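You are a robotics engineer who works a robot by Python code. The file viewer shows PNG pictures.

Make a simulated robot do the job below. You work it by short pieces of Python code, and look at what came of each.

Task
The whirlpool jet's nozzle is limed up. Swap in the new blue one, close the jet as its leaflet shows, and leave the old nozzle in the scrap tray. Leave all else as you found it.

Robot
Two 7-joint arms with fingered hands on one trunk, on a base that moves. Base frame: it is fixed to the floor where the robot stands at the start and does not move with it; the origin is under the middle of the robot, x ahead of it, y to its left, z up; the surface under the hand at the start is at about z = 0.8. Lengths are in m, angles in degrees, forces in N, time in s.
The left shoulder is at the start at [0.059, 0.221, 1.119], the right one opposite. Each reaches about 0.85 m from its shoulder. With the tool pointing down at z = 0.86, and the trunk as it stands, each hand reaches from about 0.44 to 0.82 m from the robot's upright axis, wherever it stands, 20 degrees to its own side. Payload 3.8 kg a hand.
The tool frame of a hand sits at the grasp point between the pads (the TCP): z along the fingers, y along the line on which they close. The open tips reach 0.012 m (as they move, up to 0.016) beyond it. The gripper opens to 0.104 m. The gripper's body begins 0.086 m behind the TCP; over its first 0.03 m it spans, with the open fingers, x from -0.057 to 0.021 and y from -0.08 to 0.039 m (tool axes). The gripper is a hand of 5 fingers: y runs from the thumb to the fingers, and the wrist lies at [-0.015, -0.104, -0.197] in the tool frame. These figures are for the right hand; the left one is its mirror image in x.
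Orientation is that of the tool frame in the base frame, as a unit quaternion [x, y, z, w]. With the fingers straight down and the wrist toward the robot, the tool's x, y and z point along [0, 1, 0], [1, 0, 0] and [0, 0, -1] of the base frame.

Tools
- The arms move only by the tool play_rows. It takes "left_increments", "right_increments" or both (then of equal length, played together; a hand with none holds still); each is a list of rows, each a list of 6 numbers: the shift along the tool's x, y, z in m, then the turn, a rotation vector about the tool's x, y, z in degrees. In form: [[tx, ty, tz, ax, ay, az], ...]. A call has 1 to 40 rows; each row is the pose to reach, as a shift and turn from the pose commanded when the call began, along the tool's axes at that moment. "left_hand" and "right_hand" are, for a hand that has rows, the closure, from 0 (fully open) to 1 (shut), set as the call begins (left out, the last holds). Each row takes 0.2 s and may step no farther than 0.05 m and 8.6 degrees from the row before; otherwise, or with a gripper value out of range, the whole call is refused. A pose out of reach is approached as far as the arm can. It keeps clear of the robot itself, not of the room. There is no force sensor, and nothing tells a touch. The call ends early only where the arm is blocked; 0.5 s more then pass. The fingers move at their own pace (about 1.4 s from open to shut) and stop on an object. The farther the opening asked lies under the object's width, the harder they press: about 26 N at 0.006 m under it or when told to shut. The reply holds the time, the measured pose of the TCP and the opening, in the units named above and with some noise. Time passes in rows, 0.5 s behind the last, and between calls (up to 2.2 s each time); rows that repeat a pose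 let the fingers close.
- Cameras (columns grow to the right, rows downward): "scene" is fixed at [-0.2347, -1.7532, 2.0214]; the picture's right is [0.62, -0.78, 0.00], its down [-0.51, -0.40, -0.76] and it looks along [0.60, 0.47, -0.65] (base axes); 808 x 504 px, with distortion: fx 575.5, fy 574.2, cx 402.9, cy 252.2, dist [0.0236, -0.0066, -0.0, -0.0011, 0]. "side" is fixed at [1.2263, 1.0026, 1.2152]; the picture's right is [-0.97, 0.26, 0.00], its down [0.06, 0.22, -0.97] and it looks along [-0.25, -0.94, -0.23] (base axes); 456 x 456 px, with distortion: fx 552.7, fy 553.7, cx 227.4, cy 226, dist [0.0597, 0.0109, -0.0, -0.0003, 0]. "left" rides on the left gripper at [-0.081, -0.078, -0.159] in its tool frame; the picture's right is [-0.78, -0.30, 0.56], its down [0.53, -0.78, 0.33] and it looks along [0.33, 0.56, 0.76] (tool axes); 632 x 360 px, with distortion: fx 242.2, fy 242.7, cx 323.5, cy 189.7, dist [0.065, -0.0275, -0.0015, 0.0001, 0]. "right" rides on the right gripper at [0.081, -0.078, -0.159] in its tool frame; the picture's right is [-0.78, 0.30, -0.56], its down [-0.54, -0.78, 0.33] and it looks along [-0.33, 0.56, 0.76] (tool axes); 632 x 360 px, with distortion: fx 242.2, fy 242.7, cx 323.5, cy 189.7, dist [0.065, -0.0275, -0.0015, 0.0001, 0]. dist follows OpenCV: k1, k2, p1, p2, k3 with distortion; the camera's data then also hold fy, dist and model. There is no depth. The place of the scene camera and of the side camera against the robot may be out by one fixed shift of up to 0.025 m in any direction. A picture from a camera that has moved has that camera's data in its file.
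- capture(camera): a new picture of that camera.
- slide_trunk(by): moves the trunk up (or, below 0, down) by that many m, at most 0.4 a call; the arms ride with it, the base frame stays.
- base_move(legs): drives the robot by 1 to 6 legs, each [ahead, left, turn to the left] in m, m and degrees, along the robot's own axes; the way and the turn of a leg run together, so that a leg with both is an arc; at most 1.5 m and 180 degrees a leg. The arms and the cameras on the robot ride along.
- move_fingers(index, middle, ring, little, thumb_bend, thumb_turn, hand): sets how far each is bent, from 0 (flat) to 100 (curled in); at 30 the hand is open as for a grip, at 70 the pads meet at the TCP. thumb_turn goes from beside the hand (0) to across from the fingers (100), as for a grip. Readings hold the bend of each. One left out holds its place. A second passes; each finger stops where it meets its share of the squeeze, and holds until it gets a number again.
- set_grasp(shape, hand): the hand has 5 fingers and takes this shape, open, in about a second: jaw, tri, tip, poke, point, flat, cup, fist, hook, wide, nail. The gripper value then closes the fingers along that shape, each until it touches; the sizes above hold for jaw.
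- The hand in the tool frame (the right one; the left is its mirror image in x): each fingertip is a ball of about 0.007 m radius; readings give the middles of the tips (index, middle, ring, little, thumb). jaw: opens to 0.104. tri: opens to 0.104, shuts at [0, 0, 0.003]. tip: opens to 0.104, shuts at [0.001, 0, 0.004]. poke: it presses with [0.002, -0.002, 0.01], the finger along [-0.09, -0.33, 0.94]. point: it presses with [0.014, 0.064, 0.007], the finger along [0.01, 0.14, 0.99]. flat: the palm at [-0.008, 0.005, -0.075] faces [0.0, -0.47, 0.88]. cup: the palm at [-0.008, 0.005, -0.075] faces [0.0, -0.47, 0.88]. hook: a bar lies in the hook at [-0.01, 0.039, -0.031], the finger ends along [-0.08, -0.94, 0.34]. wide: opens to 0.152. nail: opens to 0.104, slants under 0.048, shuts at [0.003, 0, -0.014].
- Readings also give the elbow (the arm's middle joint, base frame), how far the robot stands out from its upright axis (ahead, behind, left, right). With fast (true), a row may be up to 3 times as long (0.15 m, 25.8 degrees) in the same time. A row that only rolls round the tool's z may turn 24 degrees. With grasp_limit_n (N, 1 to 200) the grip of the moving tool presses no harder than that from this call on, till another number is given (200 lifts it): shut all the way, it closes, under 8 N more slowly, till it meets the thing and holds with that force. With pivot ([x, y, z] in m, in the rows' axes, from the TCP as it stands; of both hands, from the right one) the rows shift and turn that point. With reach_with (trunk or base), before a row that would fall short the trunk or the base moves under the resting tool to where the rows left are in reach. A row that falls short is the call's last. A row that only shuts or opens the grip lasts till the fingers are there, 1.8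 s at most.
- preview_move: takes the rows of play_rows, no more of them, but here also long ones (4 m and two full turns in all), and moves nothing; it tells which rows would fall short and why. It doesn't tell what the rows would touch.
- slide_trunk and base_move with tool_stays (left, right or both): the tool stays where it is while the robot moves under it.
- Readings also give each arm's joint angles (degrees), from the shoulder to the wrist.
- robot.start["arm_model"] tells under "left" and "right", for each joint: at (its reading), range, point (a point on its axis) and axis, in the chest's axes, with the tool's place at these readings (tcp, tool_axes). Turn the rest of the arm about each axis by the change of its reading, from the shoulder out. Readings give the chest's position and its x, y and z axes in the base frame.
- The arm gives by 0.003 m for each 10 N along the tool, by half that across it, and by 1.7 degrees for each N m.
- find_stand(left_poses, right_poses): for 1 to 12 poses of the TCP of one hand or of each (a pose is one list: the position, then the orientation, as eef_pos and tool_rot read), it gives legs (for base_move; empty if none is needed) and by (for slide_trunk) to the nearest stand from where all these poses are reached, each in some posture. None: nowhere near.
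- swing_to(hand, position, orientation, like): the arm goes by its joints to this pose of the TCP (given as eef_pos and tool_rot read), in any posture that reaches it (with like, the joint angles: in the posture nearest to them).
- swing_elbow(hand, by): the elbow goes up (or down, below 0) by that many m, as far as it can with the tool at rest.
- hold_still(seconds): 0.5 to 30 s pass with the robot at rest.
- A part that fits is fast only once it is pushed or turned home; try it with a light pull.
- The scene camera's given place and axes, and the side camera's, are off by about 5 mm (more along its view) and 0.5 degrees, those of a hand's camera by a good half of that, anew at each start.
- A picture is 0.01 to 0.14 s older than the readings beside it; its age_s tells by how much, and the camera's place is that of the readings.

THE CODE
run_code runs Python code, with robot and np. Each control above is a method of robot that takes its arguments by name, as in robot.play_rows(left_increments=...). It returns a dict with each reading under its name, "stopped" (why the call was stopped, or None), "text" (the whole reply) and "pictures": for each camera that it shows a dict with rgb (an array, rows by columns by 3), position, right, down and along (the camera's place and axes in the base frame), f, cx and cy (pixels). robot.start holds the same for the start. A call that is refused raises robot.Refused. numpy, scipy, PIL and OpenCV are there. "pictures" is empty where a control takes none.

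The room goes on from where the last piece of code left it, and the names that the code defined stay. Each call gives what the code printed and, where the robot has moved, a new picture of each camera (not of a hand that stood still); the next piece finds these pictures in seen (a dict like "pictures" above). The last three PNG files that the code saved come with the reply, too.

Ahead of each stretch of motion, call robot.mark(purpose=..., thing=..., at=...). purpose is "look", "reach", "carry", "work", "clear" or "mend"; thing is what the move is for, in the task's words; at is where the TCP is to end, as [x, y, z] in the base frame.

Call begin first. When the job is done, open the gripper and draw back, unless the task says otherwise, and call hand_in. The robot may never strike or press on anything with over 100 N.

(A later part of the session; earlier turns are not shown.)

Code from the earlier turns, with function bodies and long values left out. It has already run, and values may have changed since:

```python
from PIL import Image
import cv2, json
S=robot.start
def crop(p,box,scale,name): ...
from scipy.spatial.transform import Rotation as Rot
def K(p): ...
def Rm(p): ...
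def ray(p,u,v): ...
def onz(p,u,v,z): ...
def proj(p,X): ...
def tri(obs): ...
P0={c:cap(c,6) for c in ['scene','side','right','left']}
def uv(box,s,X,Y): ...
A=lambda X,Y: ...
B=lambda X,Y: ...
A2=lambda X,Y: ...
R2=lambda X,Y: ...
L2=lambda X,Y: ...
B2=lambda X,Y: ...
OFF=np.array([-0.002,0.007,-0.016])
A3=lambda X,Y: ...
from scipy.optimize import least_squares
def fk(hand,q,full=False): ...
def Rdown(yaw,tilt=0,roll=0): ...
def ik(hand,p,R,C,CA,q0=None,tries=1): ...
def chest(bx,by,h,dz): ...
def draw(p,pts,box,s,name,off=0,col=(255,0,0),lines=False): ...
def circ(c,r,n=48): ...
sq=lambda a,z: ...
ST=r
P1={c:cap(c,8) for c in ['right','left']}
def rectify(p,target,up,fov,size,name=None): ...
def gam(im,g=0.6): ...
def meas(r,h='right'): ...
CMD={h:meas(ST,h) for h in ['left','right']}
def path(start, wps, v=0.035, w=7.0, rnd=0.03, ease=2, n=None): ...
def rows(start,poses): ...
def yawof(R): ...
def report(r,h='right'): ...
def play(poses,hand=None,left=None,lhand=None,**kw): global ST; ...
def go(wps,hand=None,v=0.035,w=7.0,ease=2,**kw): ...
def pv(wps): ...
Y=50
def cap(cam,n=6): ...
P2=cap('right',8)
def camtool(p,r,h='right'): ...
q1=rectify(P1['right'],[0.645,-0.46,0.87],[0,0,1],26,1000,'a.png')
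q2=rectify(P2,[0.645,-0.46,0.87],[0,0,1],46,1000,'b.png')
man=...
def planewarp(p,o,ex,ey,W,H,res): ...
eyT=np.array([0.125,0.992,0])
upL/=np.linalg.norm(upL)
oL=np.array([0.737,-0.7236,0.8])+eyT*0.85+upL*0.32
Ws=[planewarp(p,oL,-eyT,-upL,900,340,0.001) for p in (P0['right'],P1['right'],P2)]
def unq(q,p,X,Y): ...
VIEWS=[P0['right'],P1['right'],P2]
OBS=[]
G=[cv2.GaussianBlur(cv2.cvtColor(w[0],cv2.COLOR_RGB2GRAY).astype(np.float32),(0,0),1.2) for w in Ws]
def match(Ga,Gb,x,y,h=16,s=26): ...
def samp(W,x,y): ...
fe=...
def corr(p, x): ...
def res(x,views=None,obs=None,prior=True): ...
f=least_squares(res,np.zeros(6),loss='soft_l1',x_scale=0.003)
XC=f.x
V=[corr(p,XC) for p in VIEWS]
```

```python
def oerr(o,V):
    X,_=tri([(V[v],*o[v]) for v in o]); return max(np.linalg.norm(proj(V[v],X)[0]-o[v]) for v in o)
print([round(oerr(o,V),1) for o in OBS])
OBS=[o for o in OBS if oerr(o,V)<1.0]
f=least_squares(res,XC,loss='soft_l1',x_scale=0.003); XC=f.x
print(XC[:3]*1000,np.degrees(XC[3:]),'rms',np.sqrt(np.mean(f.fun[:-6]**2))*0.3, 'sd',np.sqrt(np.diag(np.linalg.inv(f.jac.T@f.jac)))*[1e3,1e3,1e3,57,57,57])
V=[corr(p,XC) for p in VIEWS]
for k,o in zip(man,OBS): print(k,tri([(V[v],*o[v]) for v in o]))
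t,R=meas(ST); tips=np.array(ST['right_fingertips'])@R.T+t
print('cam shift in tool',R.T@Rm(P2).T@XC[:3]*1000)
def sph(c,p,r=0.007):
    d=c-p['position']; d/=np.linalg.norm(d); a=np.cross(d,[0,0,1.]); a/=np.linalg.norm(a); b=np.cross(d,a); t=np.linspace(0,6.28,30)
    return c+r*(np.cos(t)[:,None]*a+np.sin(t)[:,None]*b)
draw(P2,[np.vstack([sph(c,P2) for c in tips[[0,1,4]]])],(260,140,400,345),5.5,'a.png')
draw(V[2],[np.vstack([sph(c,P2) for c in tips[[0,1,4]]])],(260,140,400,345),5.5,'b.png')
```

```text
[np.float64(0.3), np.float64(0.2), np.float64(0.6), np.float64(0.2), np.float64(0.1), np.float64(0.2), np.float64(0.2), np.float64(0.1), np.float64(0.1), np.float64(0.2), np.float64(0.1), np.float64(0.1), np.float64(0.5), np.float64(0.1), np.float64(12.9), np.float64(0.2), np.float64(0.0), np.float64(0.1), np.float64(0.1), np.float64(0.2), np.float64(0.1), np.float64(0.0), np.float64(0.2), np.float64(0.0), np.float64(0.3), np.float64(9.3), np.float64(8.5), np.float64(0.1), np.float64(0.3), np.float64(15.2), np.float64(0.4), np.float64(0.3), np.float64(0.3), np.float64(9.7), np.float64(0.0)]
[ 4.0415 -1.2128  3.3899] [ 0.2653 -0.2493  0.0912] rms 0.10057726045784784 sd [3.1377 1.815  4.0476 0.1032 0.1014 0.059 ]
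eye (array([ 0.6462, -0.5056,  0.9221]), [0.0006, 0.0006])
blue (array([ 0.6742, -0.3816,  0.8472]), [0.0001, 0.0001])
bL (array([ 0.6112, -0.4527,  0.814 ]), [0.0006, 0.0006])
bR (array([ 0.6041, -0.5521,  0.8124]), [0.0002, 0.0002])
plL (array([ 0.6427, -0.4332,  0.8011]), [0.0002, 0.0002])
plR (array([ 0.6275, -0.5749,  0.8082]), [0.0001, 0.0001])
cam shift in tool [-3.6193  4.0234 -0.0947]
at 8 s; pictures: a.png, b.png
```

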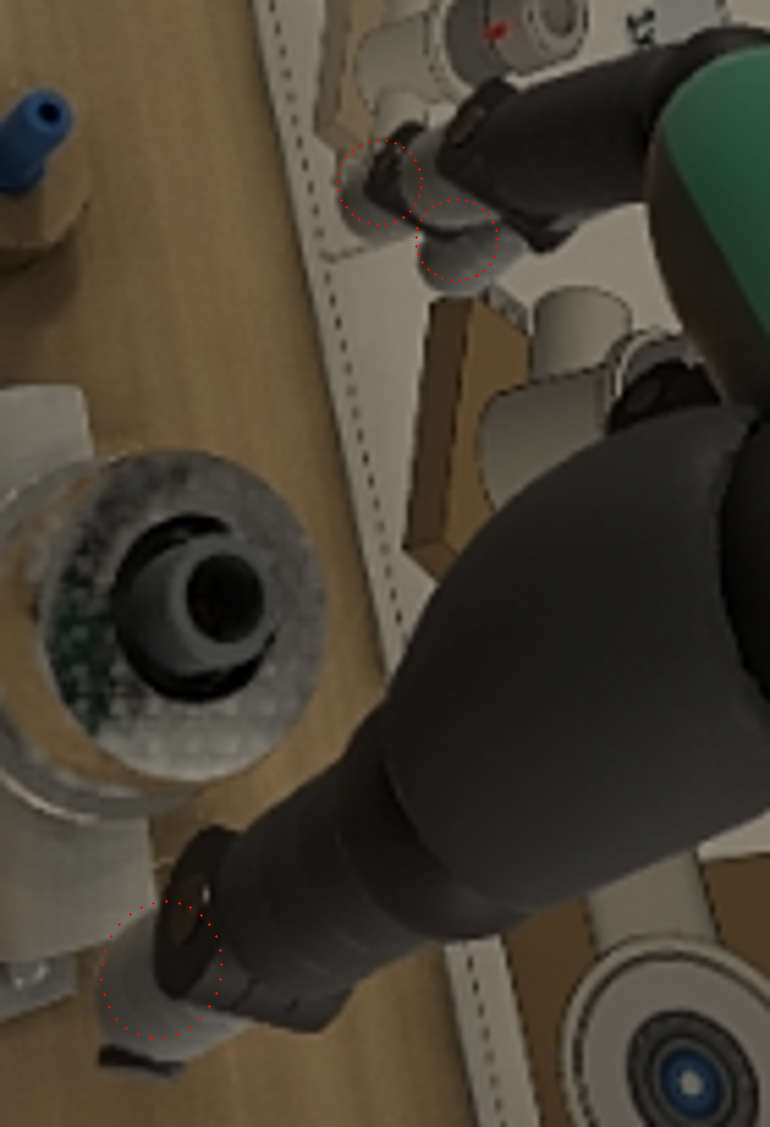

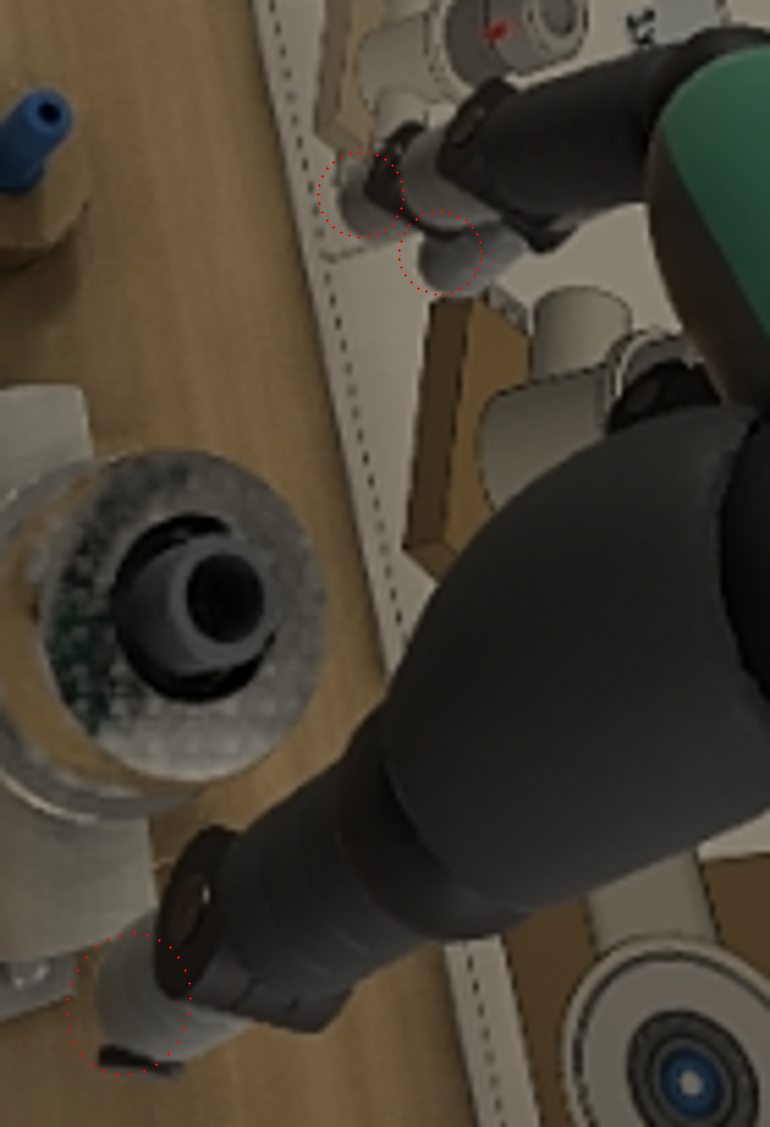

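```python
MC=Rot.from_matrix(np.array([[-0.7758,0.2967,-0.5569],[-0.535,-0.777,0.3316],[-0.3343,0.5552,0.7615]])).as_matrix(); TC=np.array([0.0807,-0.0784,-0.1588])
def tcp(p):
    R=Rm(p).T@MC; return p['position']-R@TC,R
def perr(p):
    t,R=tcp(p); return t,((t-CMD['right'][0])*1000).round(2),np.degrees(Rot.from_matrix(R@CMD['right'][1].T).as_rotvec()).round(2)
print(perr(P2))
CMD['right']=tcp(P2)
JET=np.array([0.646,-0.506])
robot.mark(purpose='reach',thing='chrome trim of the whirlpool jet',at=[0.646,-0.506,0.903])
r=go([([*JET,0.94],Rdown(Y),0.02),([*JET,0.903],Rdown(Y),0.02)],hand=0.1)
P3=cap('right'); print(perr(P3),r['right_fingertips'])
q3=rectify(P3,[*JET,0.89],[0,0,1],50,1000,'a.png')
s3=cap('side'); crop(s3,(255,165,325,245),12,'b.png')
```

```text
(array([ 0.6358, -0.5021,  0.9661]), array([-2.16,  1.91,  1.09]), array([-0.04, -0.05,  0.02]))
right t 9.5 stopped None pos [ 0.6461 -0.5056  0.904 ] err mm [0.1 0.4 1. ] rot err [-0.2  0.2  0. ] open 0.0947 bend [34.0, 34.0, 95.0, 96.0, 34.0, 98.0] q [46.7, 39.4, -28.6, 77.2, 71.0, -73.2, -37.7]
(array([ 0.6468, -0.5058,  0.9054]), array([0.83, 0.21, 2.38]), array([-0.08,  0.11, -0.08])) [[0.0087, 0.0543, 0.0036], [-0.0092, 0.0533, 0.0035], [-0.026, -0.0064, -0.0546], [-0.0369, -0.0083, -0.062], [-0.0002, -0.0545, 0.0026]]
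at 10 s; pictures: scene, right, side, a.png, b.png
```

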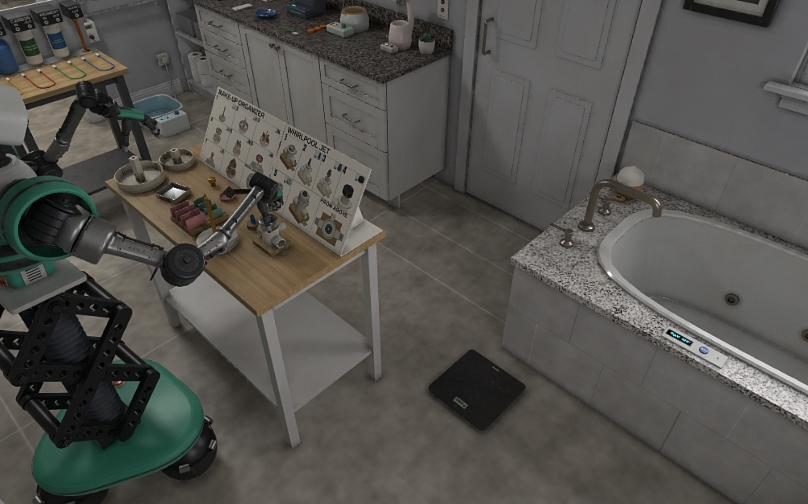

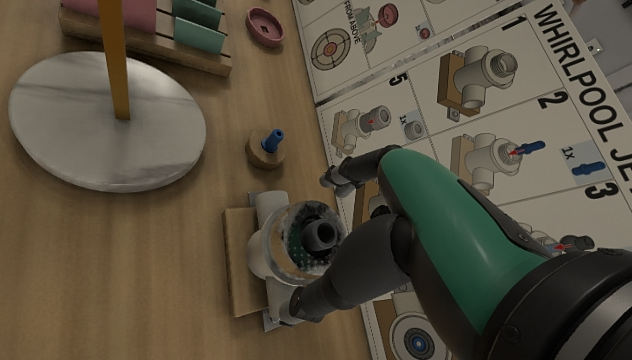

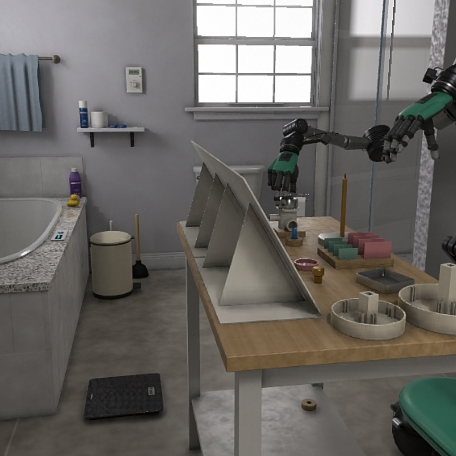

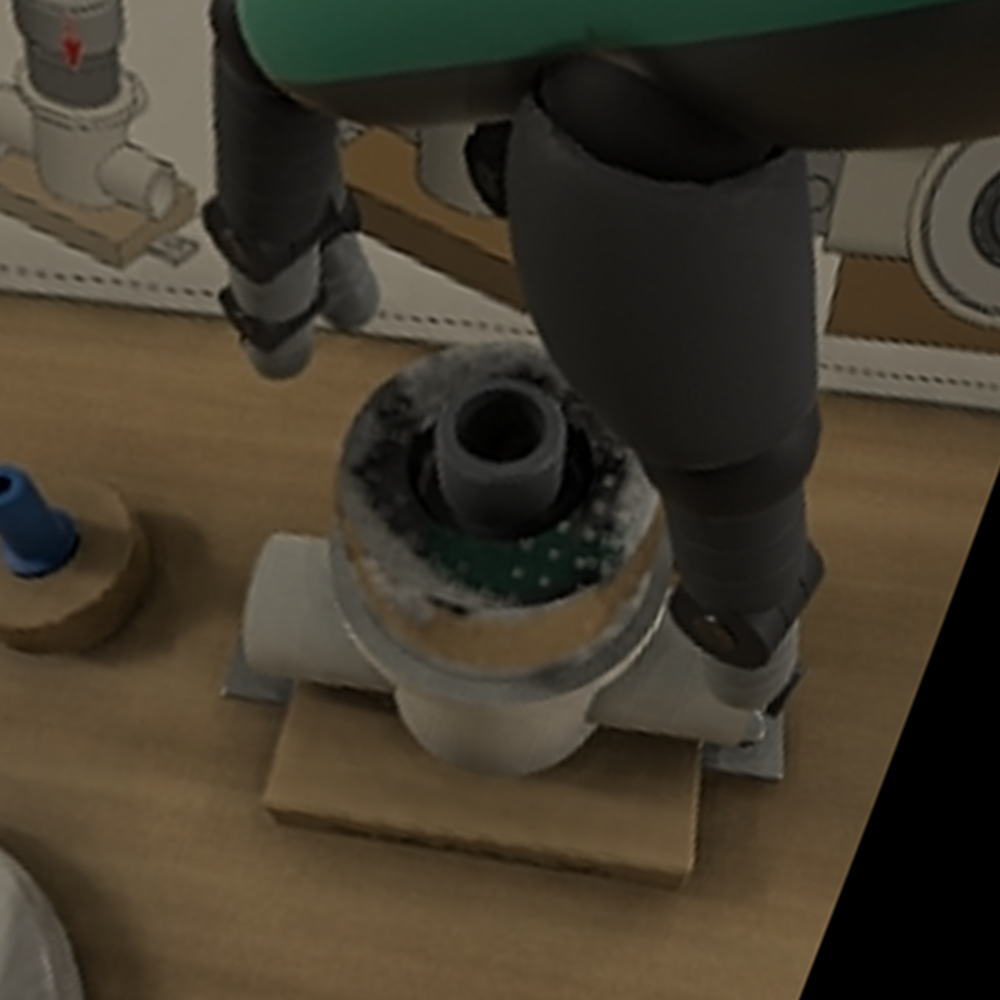

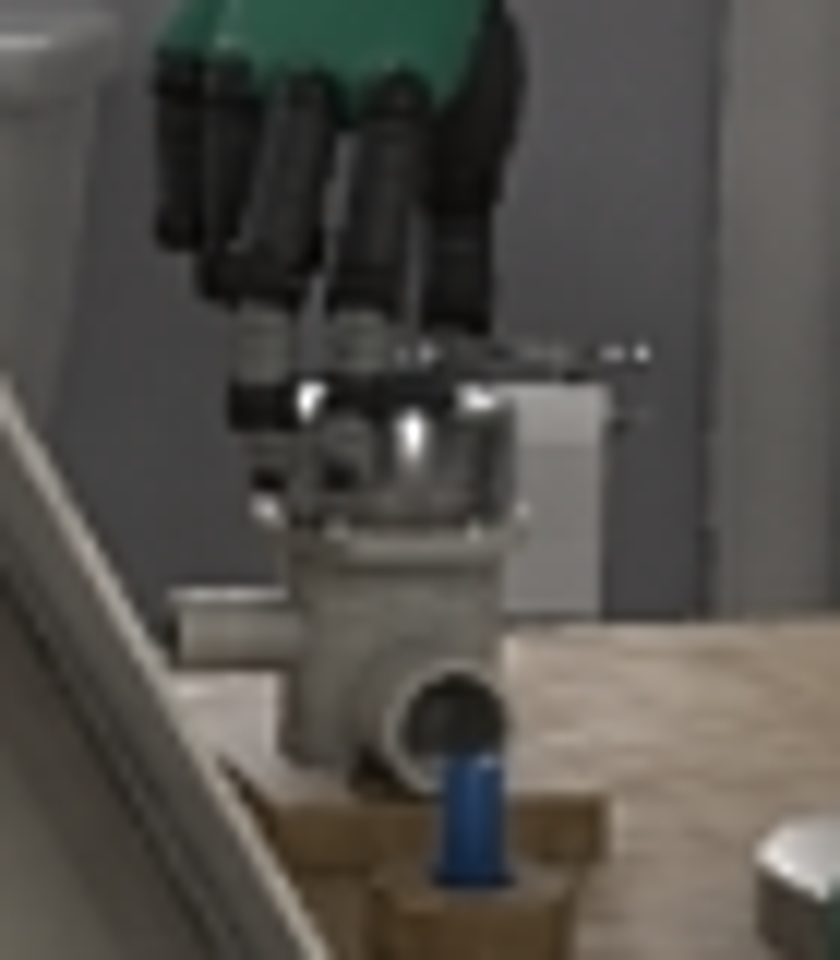

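```python
VIEWS.append(P3)
W3=planewarp(corr(P3,XC),oL,-eyT,-upL,900,340,0.001)
def track(pa,pb,X,n,h=0.012,res_=0.0005,s=0.006,thr=0.9):
    # find in pb the patch of pa round X (plane with normal n)
    n=np.array(n,float); a=np.cross(n,[0,1.,0]); a/=np.linalg.norm(a); b=np.cross(n,a); N=int((h+s)/res_)+2
    o=X-(a+b)*N*res_; Wa=planewarp(pa,o,a,b,2*N+1,2*N+1,res_); Wb=planewarp(pb,o,a,b,2*N+1,2*N+1,res_)
    g=lambda w:cv2.GaussianBlur(cv2.cvtColor(w[0],cv2.COLOR_RGB2GRAY).astype(np.float32),(0,0),1.5)
    m=match(g(Wa),g(Wb),N,N,int(h/res_),int(s/res_))
    return None if m is None else samp(Wb,*m)
nL=np.cross(eyT,upL)
def addview(p,ref=2):
    VIEWS.append(p) if not any(p is v for v in VIEWS) else None
    k=[i for i,v in enumerate(VIEWS) if v is p][0]; V=[corr(v,XC) for v in VIEWS]; c=0
    for o in OBS[6:]:
        if ref not in o: continue
        X,_=tri([(V[v],*o[v]) for v in o]); m=track(V[ref],V[k],X,nL,h=0.016,s=0.008)
        if m is not None:
            o[k]=m
            if oerr(o,V)>2: del o[k]
            else: c+=1
    return c
print(addview(P3))
OBS[0][3]=unq(q3,P3,499,425); OBS[2][3]=unq(q3,P3,264,803); OBS[3][3]=unq(q3,P3,693,873); OBS[4][3]=unq(q3,P3,222,694); OBS[5][3]=unq(q3,P3,783,777)
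def refit():
    global XC,V
    f=least_squares(res,XC,loss='soft_l1',x_scale=0.003); XC=f.x
    print(XC[:3]*1000,np.degrees(XC[3:]),'rms',np.sqrt(np.mean(f.fun[:-6]**2))*0.3, 'sd',np.sqrt(np.diag(np.linalg.inv(f.jac.T@f.jac)))*[1e3,1e3,1e3,57,57,57],'tool shift',MC.T@XC[:3]*1000)
    V=[corr(p,XC) for p in VIEWS]
    for k,o in zip(man,OBS): print(k,tri([(V[v],*o[v]) for v in o]))
refit()
c=tri([(V[v],*OBS[0][v]) for v in OBS[0]])[0]
def over(p,circs,target,fov=40,name='a.png',size=1000,g=0.7):
    q=rectify(p,target,[0,0,1],fov,size); q['rgb']=gam(q['rgb'],g); draw(q,circs,(0,0,size,size),1,name); return q
cs=[circ([c[0],c[1],c[2]],0.0115),circ([c[0],c[1],c[2]-0.011],0.029),circ([c[0],c[1],c[2]-0.041],0.029),circ([c[0],c[1],c[2]-0.041],0.034)]
over(V[2],cs,[*JET,0.89],30,'a.png'); over(V[3],cs,[*JET,0.89],36,'b.png');
```

```text
17
[9.0741 0.1245 1.9357] [ 0.6435 -0.6958 -0.1174] rms 0.2747664806158364 sd [2.6857 1.5176 3.3684 0.0976 0.0928 0.0577] tool shift [-7.7537  3.6697 -3.5377]
eye (array([ 0.649 , -0.5063,  0.9224]), [0.0001, 0.0005, 0.0005])
blue (array([ 0.6762, -0.3805,  0.8468]), [0.0003, 0.0003])
bL (array([ 0.6126, -0.4526,  0.8148]), [0.0009, 0.0009, 0.0007])
bR (array([ 0.6064, -0.5535,  0.8106]), [0.0002, 0.0008, 0.001])
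plL (array([ 0.6438, -0.4326,  0.8022]), [0.0001, 0.0008, 0.0007])
plR (array([ 0.6324, -0.5775,  0.8022]), [0.0002, 0.0004, 0.0003])
at 10 s; pictures: a.png, b.png
```

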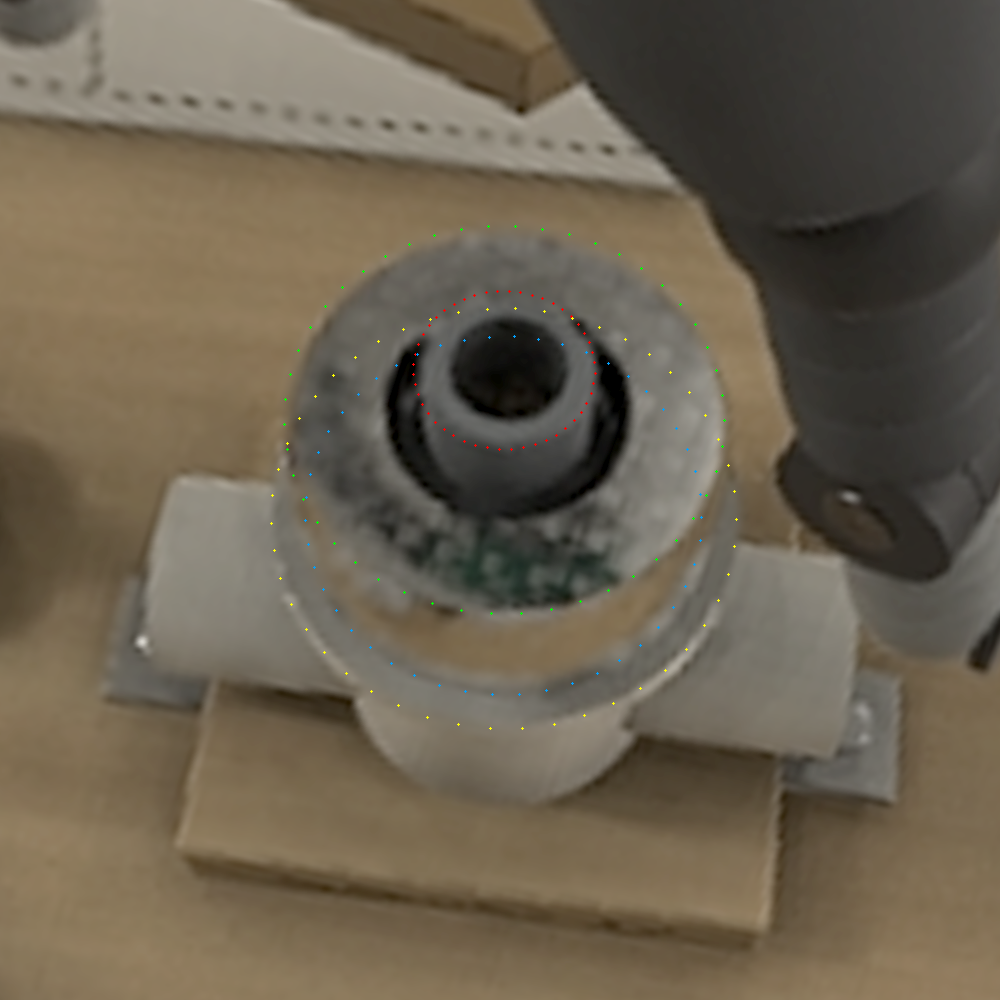

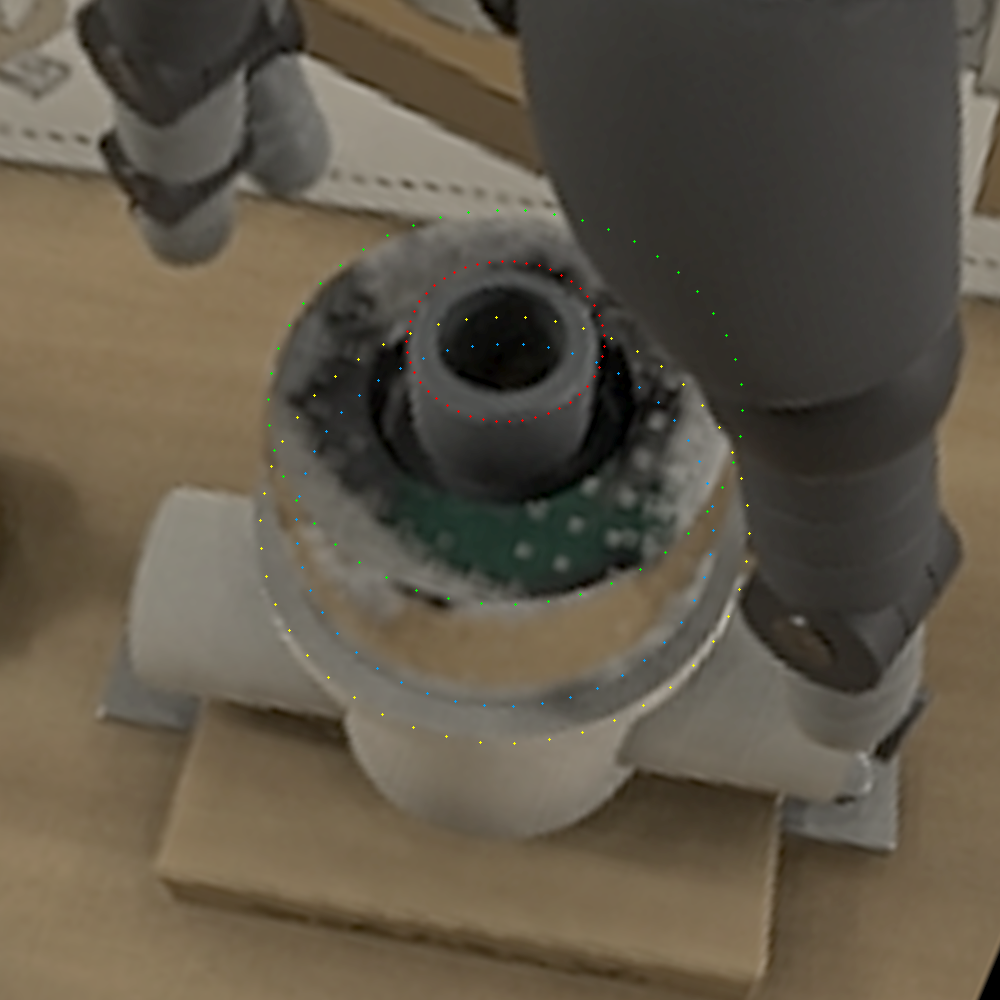

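```python
def grip(c,**kw):
    r=play([CMD['right']],hand=c,**kw); print(np.array(r['right_fingertips'])[[0,1,4]]); return r
def circfit(r):
    T=np.array(r['right_fingertips'])[[0,1,4]][:,:2]
    A_=2*(T[1:]-T[0]); b=(T[1:]**2).sum(1)-(T[0]**2).sum(); c=np.linalg.solve(A_,b); return c,np.linalg.norm(T[0]-c)
robot.mark(purpose='reach',thing='chrome trim of the whirlpool jet',at=[0.646,-0.506,0.903])
r=grip(1.0); print(circfit(r))
P4=cap('right'); print(perr(P4))
over(corr(P4,XC),[],[*JET,0.89],50,'a.png');
```

```text
right t 11.6 stopped None pos [ 0.6461 -0.5056  0.9042] err mm [0.1 0.4 1.2] rot err [-0.2  0.2  0. ] open 0.0578 bend [49.0, 50.0, 95.0, 96.0, 46.0, 99.0] q [46.7, 39.4, -28.6, 77.2, 71.0, -73.2, -37.7]
[[ 0.0095  0.034   0.0041]
 [-0.0084  0.0343  0.0035]
 [-0.0003 -0.0393  0.0031]]
(array([-0.0001, -0.002 ]), np.float64(0.03727333398649345))
(array([ 0.6469, -0.5057,  0.9055]), array([0.9 , 0.27, 2.53]), array([-0.1 ,  0.08, -0.08]))
at 12 s; pictures: scene, right, side, a.png
```

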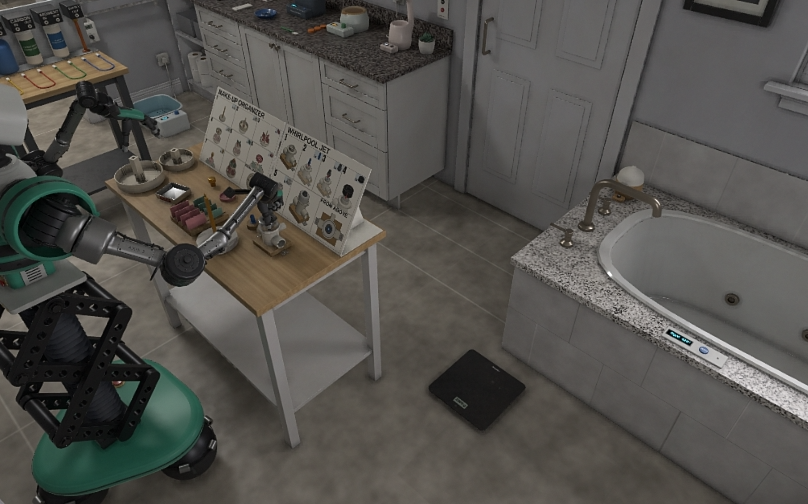

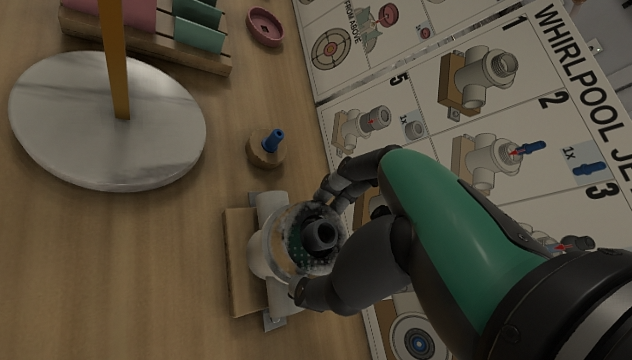

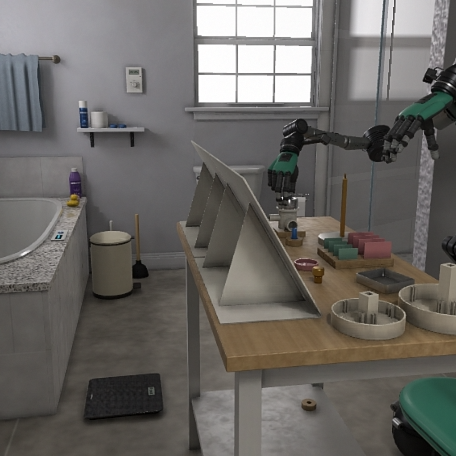

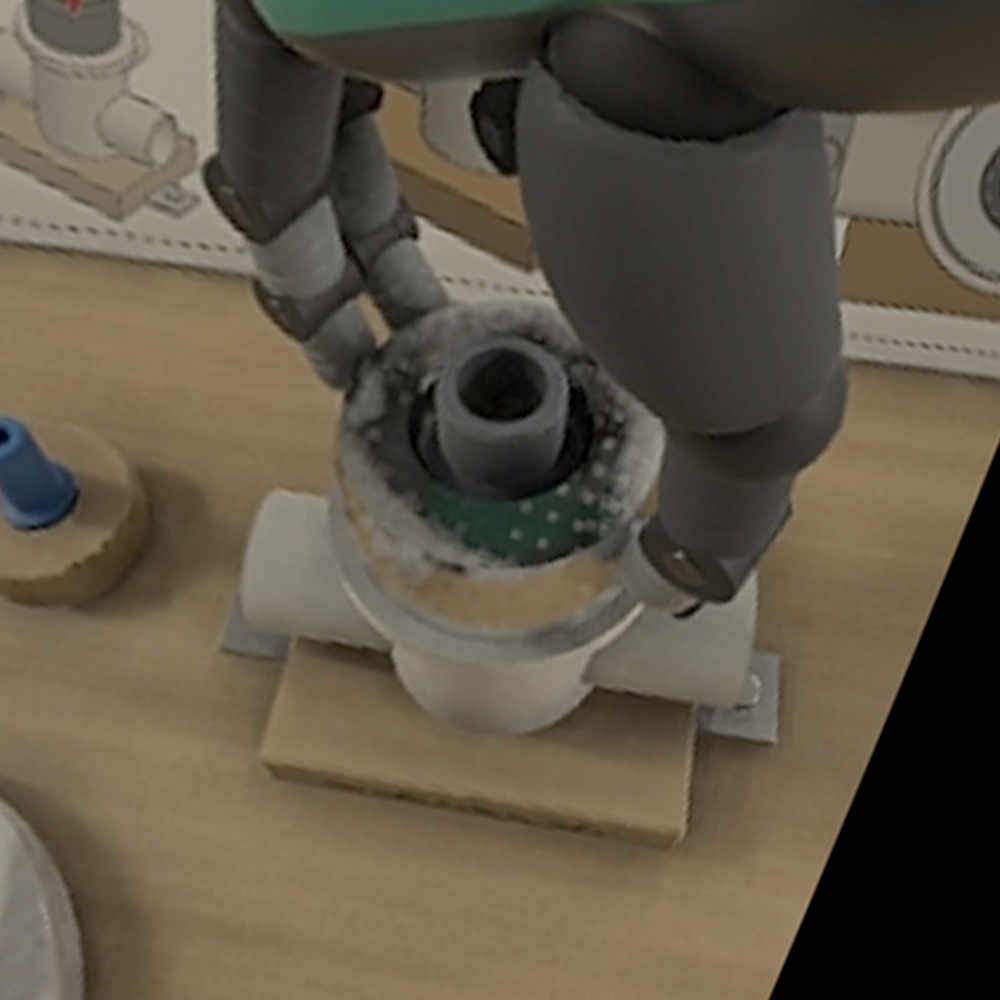

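```python
robot.mark(purpose='work',thing='chrome trim of the whirlpool jet',at=[0.646,-0.506,0.913])
r=go([([*JET,0.913],Rdown(Y),0.004)],ease=1); print(np.array(r['right_fingertips'])[[0,1,4]],circfit(r))
P5=cap('right'); print(perr(P5))
over(corr(P5,XC),[],[*JET,0.89],50,'a.png');
crop(cap('side'),(255,165,325,245),12,'b.png')
```

```text
right t 12.9 stopped None pos [ 0.6489 -0.5066  0.9124] err mm [ 2.9 -0.6 -0.6] rot err [-0.2  0.2  0. ] open 0.0462 bend [50.0, 52.0, 100.0, 100.0, 55.0, 100.0] q [47.5, 39.6, -28.5, 77.6, 71.1, -74.2, -37.1]
[[ 0.0092  0.0332  0.0038]
 [-0.0094  0.0314  0.0042]
 [ 0.0014 -0.0353  0.0033]] (array([ 0.0031, -0.0008]), np.float64(0.03454216193645119))
(array([ 0.647 , -0.5061,  0.9148]), array([ 0.96, -0.09,  1.82]), array([-0.05,  0.09,  0.03]))
at 13 s; pictures: scene, right, side, a.png, b.png
```

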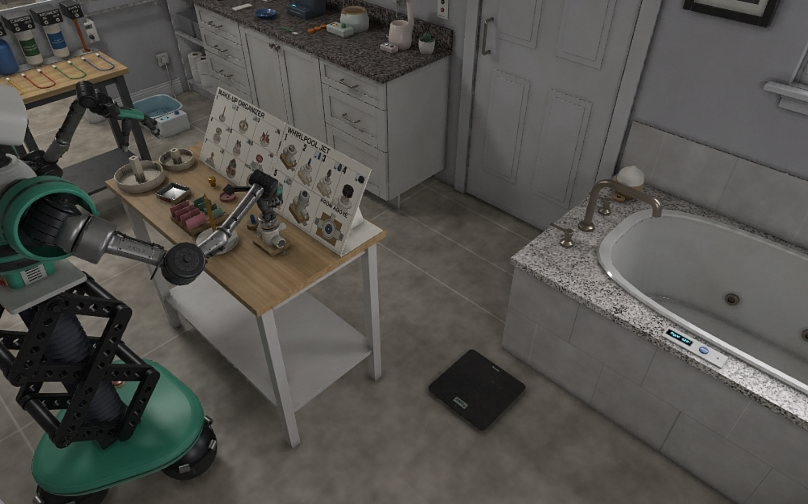

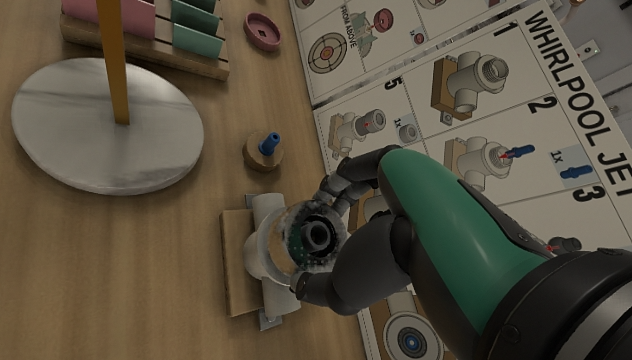

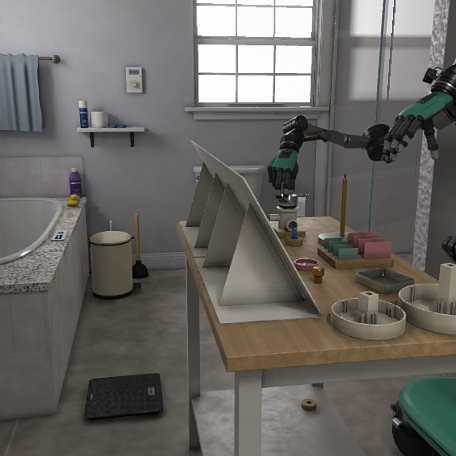

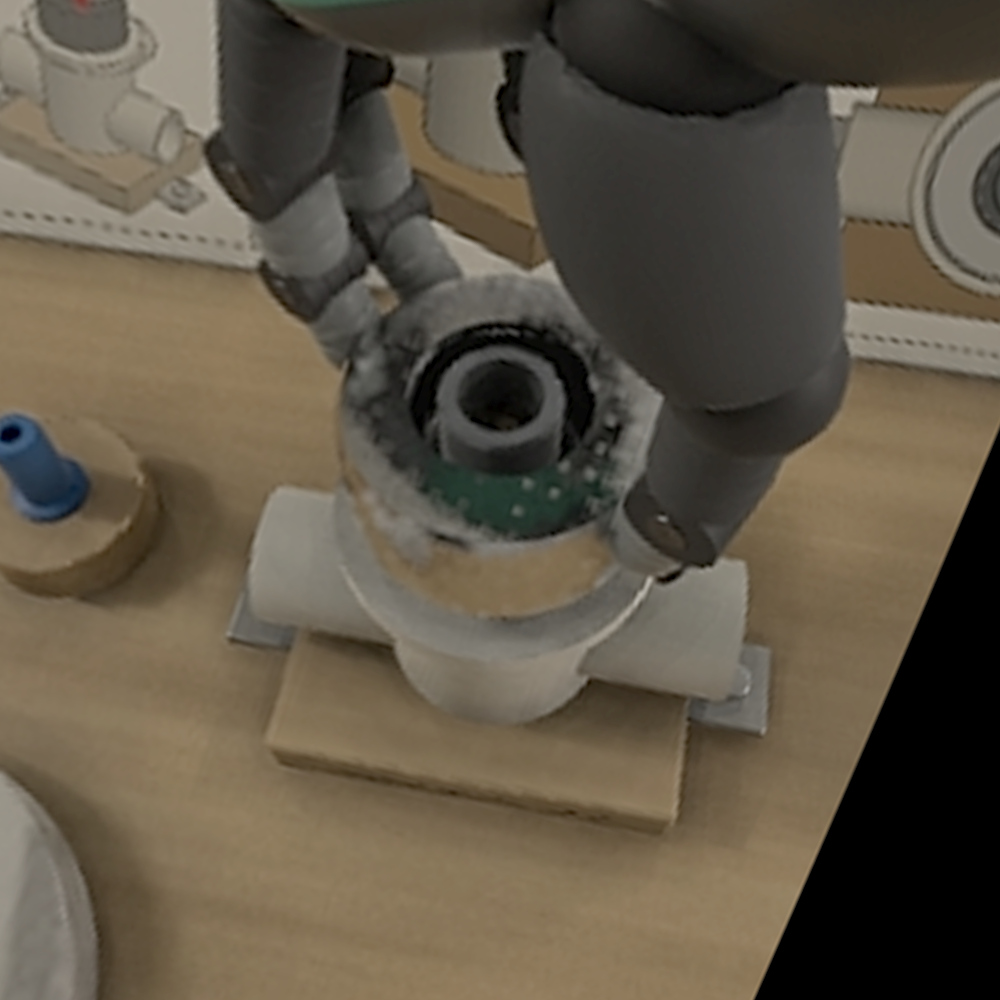

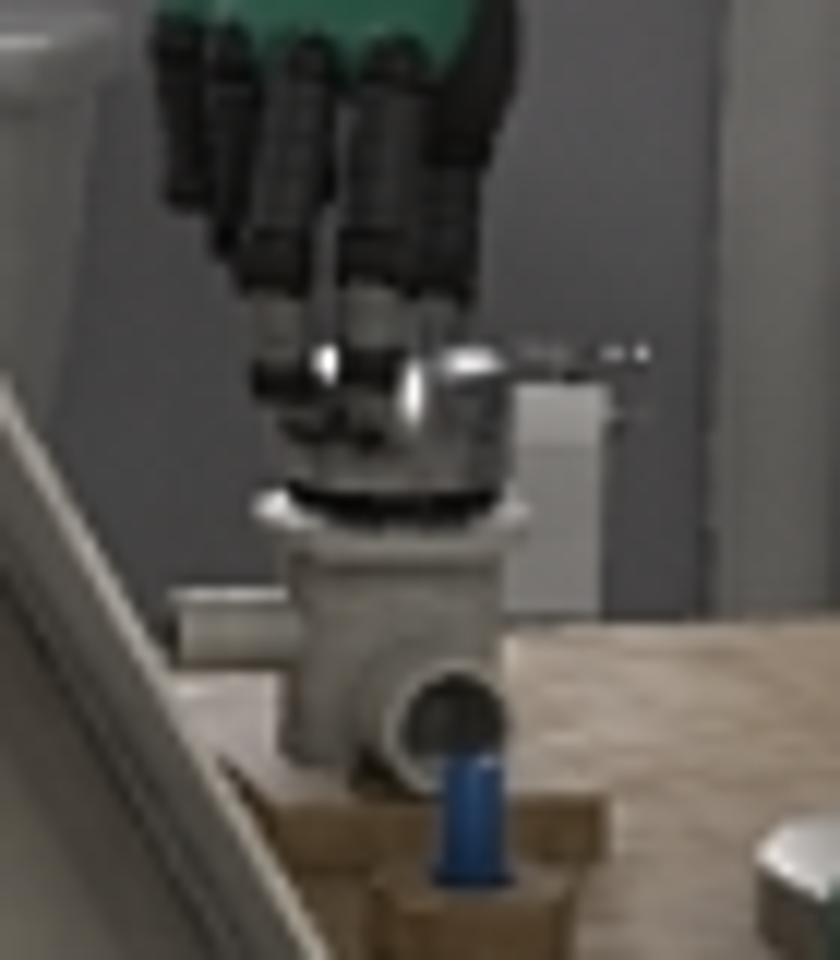

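```python
TS=np.array([0.61,-0.665]); NS=np.array([0.50,-0.635]); ES=np.array([0.52,-0.525])
wp=[([*JET,0.975],Rdown(Y),0.02),([0.615,-0.64,0.965],Rdown(Y),0.04),([*TS,0.90],Rdown(Y),0.035),([*TS,0.835],Rdown(Y),0.025)]
pv(wp)
robot.mark(purpose='carry',thing='chrome trim of the whirlpool jet',at=[*TS,0.822])
r=go(wp); print(np.array(r['right_fingertips'])[[0,1,4]],circfit(r))
P6=cap('right'); print(perr(P6))
over(corr(P6,XC),[],[*TS,0.82],50,'a.png');
over(corr(P6,XC),[],[*JET,0.88],30,'b.png');
crop(cap('side'),(255,175,335,255),12,'c.png')
```

```text
every row is in reach
right fingertips at the last pose, as now bent (base frame): [[0.625, -0.634, 0.83], [0.638, -0.648, 0.83], [0.626, -0.686, 0.898], [0.635, -0.695, 0.903], [0.587, -0.691, 0.831]]
right t 16.1 stopped None pos [ 0.6098 -0.666   0.8349] err mm [-0.2 -1.  -0.1] rot err [-0.2  0.2  0. ] open 0.0457 bend [50.0, 51.0, 100.0, 100.0, 55.0, 100.0] q [39.7, 47.3, -20.5, 60.1, 82.6, -72.3, -64.3]
[[ 0.0092  0.0332  0.0038]
 [-0.0093  0.0311  0.004 ]
 [-0.0012 -0.0348  0.0025]] (array([ 0.0037, -0.0008]), np.float64(0.034396826542522366))
(array([ 0.6109, -0.6658,  0.8357]), array([ 0.91, -0.78,  0.74]), array([-0.02,  0.08, -0.11]))
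at 16 s; pictures: scene, right, side, a.png, b.png, c.png
```

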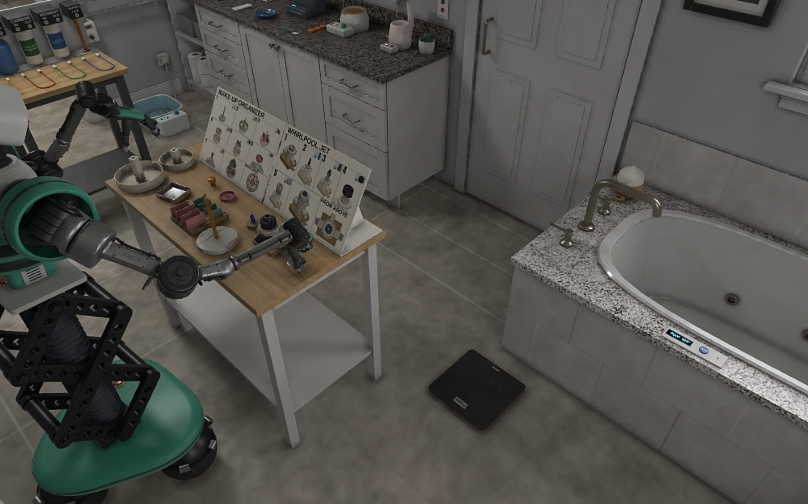

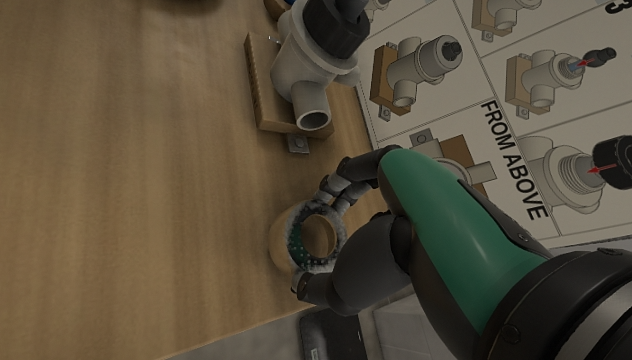

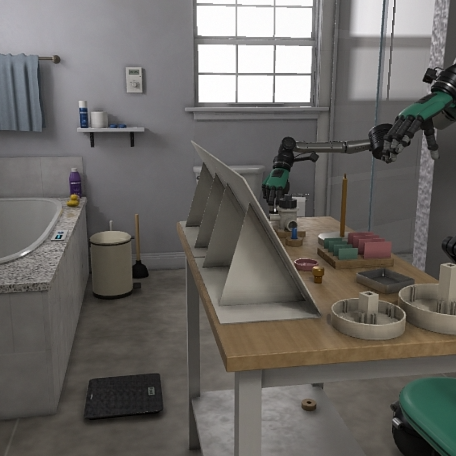

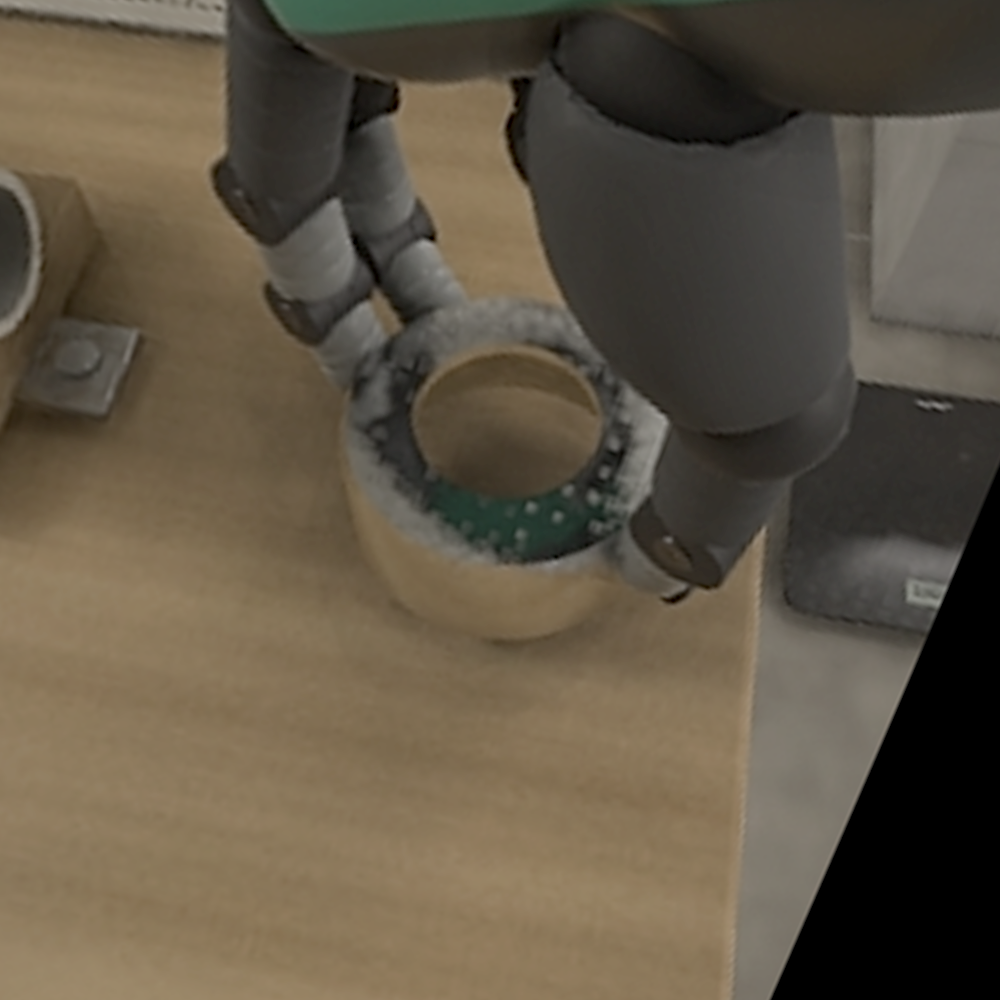

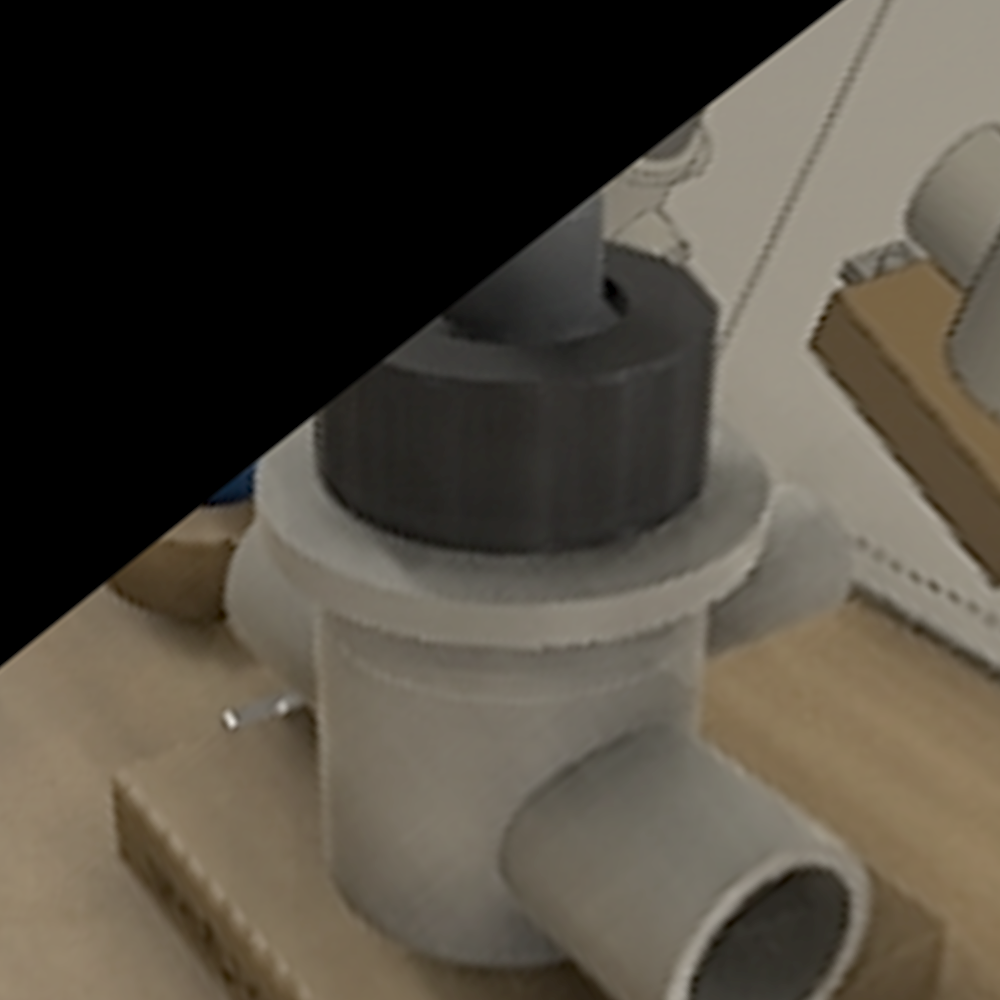

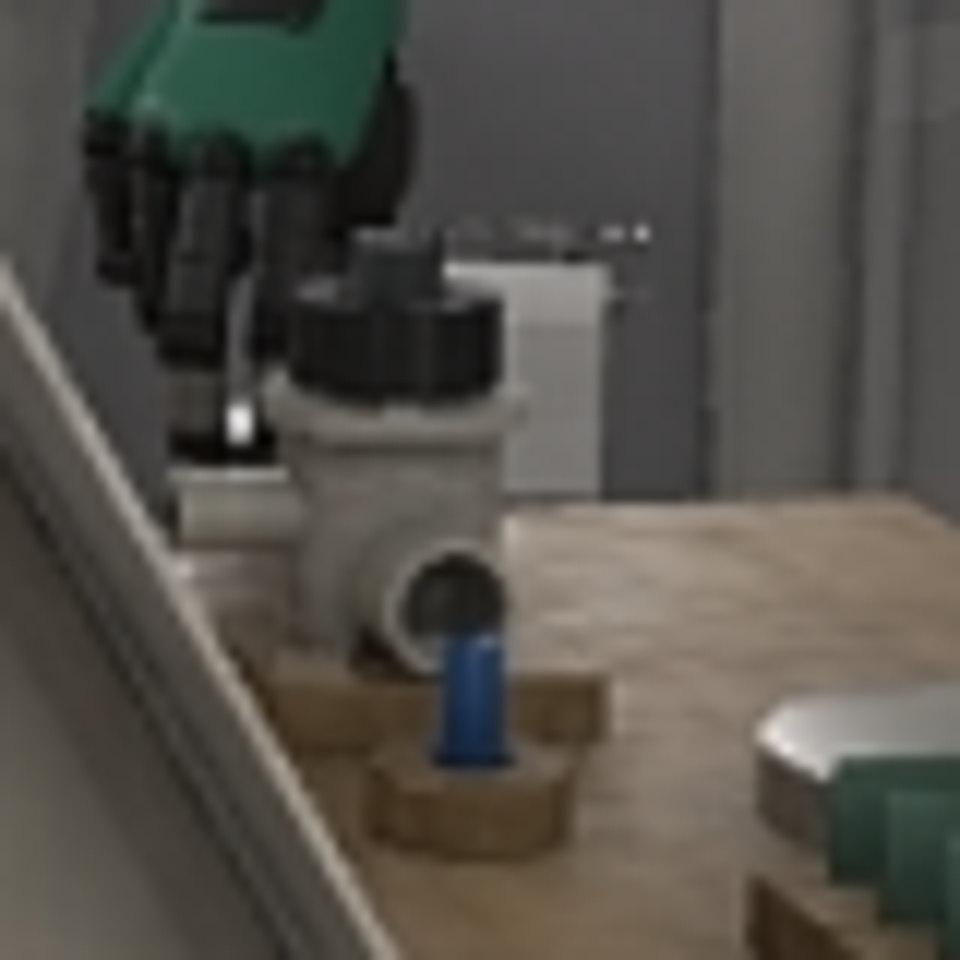

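```python
q6=over(P6,[],[0.63,-0.53,0.83],44,'a.png',size=1200)
q=rectify(P6,[0.85,-0.62,0.98],[0,0,1],60,1100); Image.fromarray(gam(q['rgb'],0.7)).save('b.png')
q3b=over(P3,[],[0.63,-0.53,0.83],44,'c.png',size=1200)
```

```text
at 16 s; pictures: a.png, b.png, c.png
```

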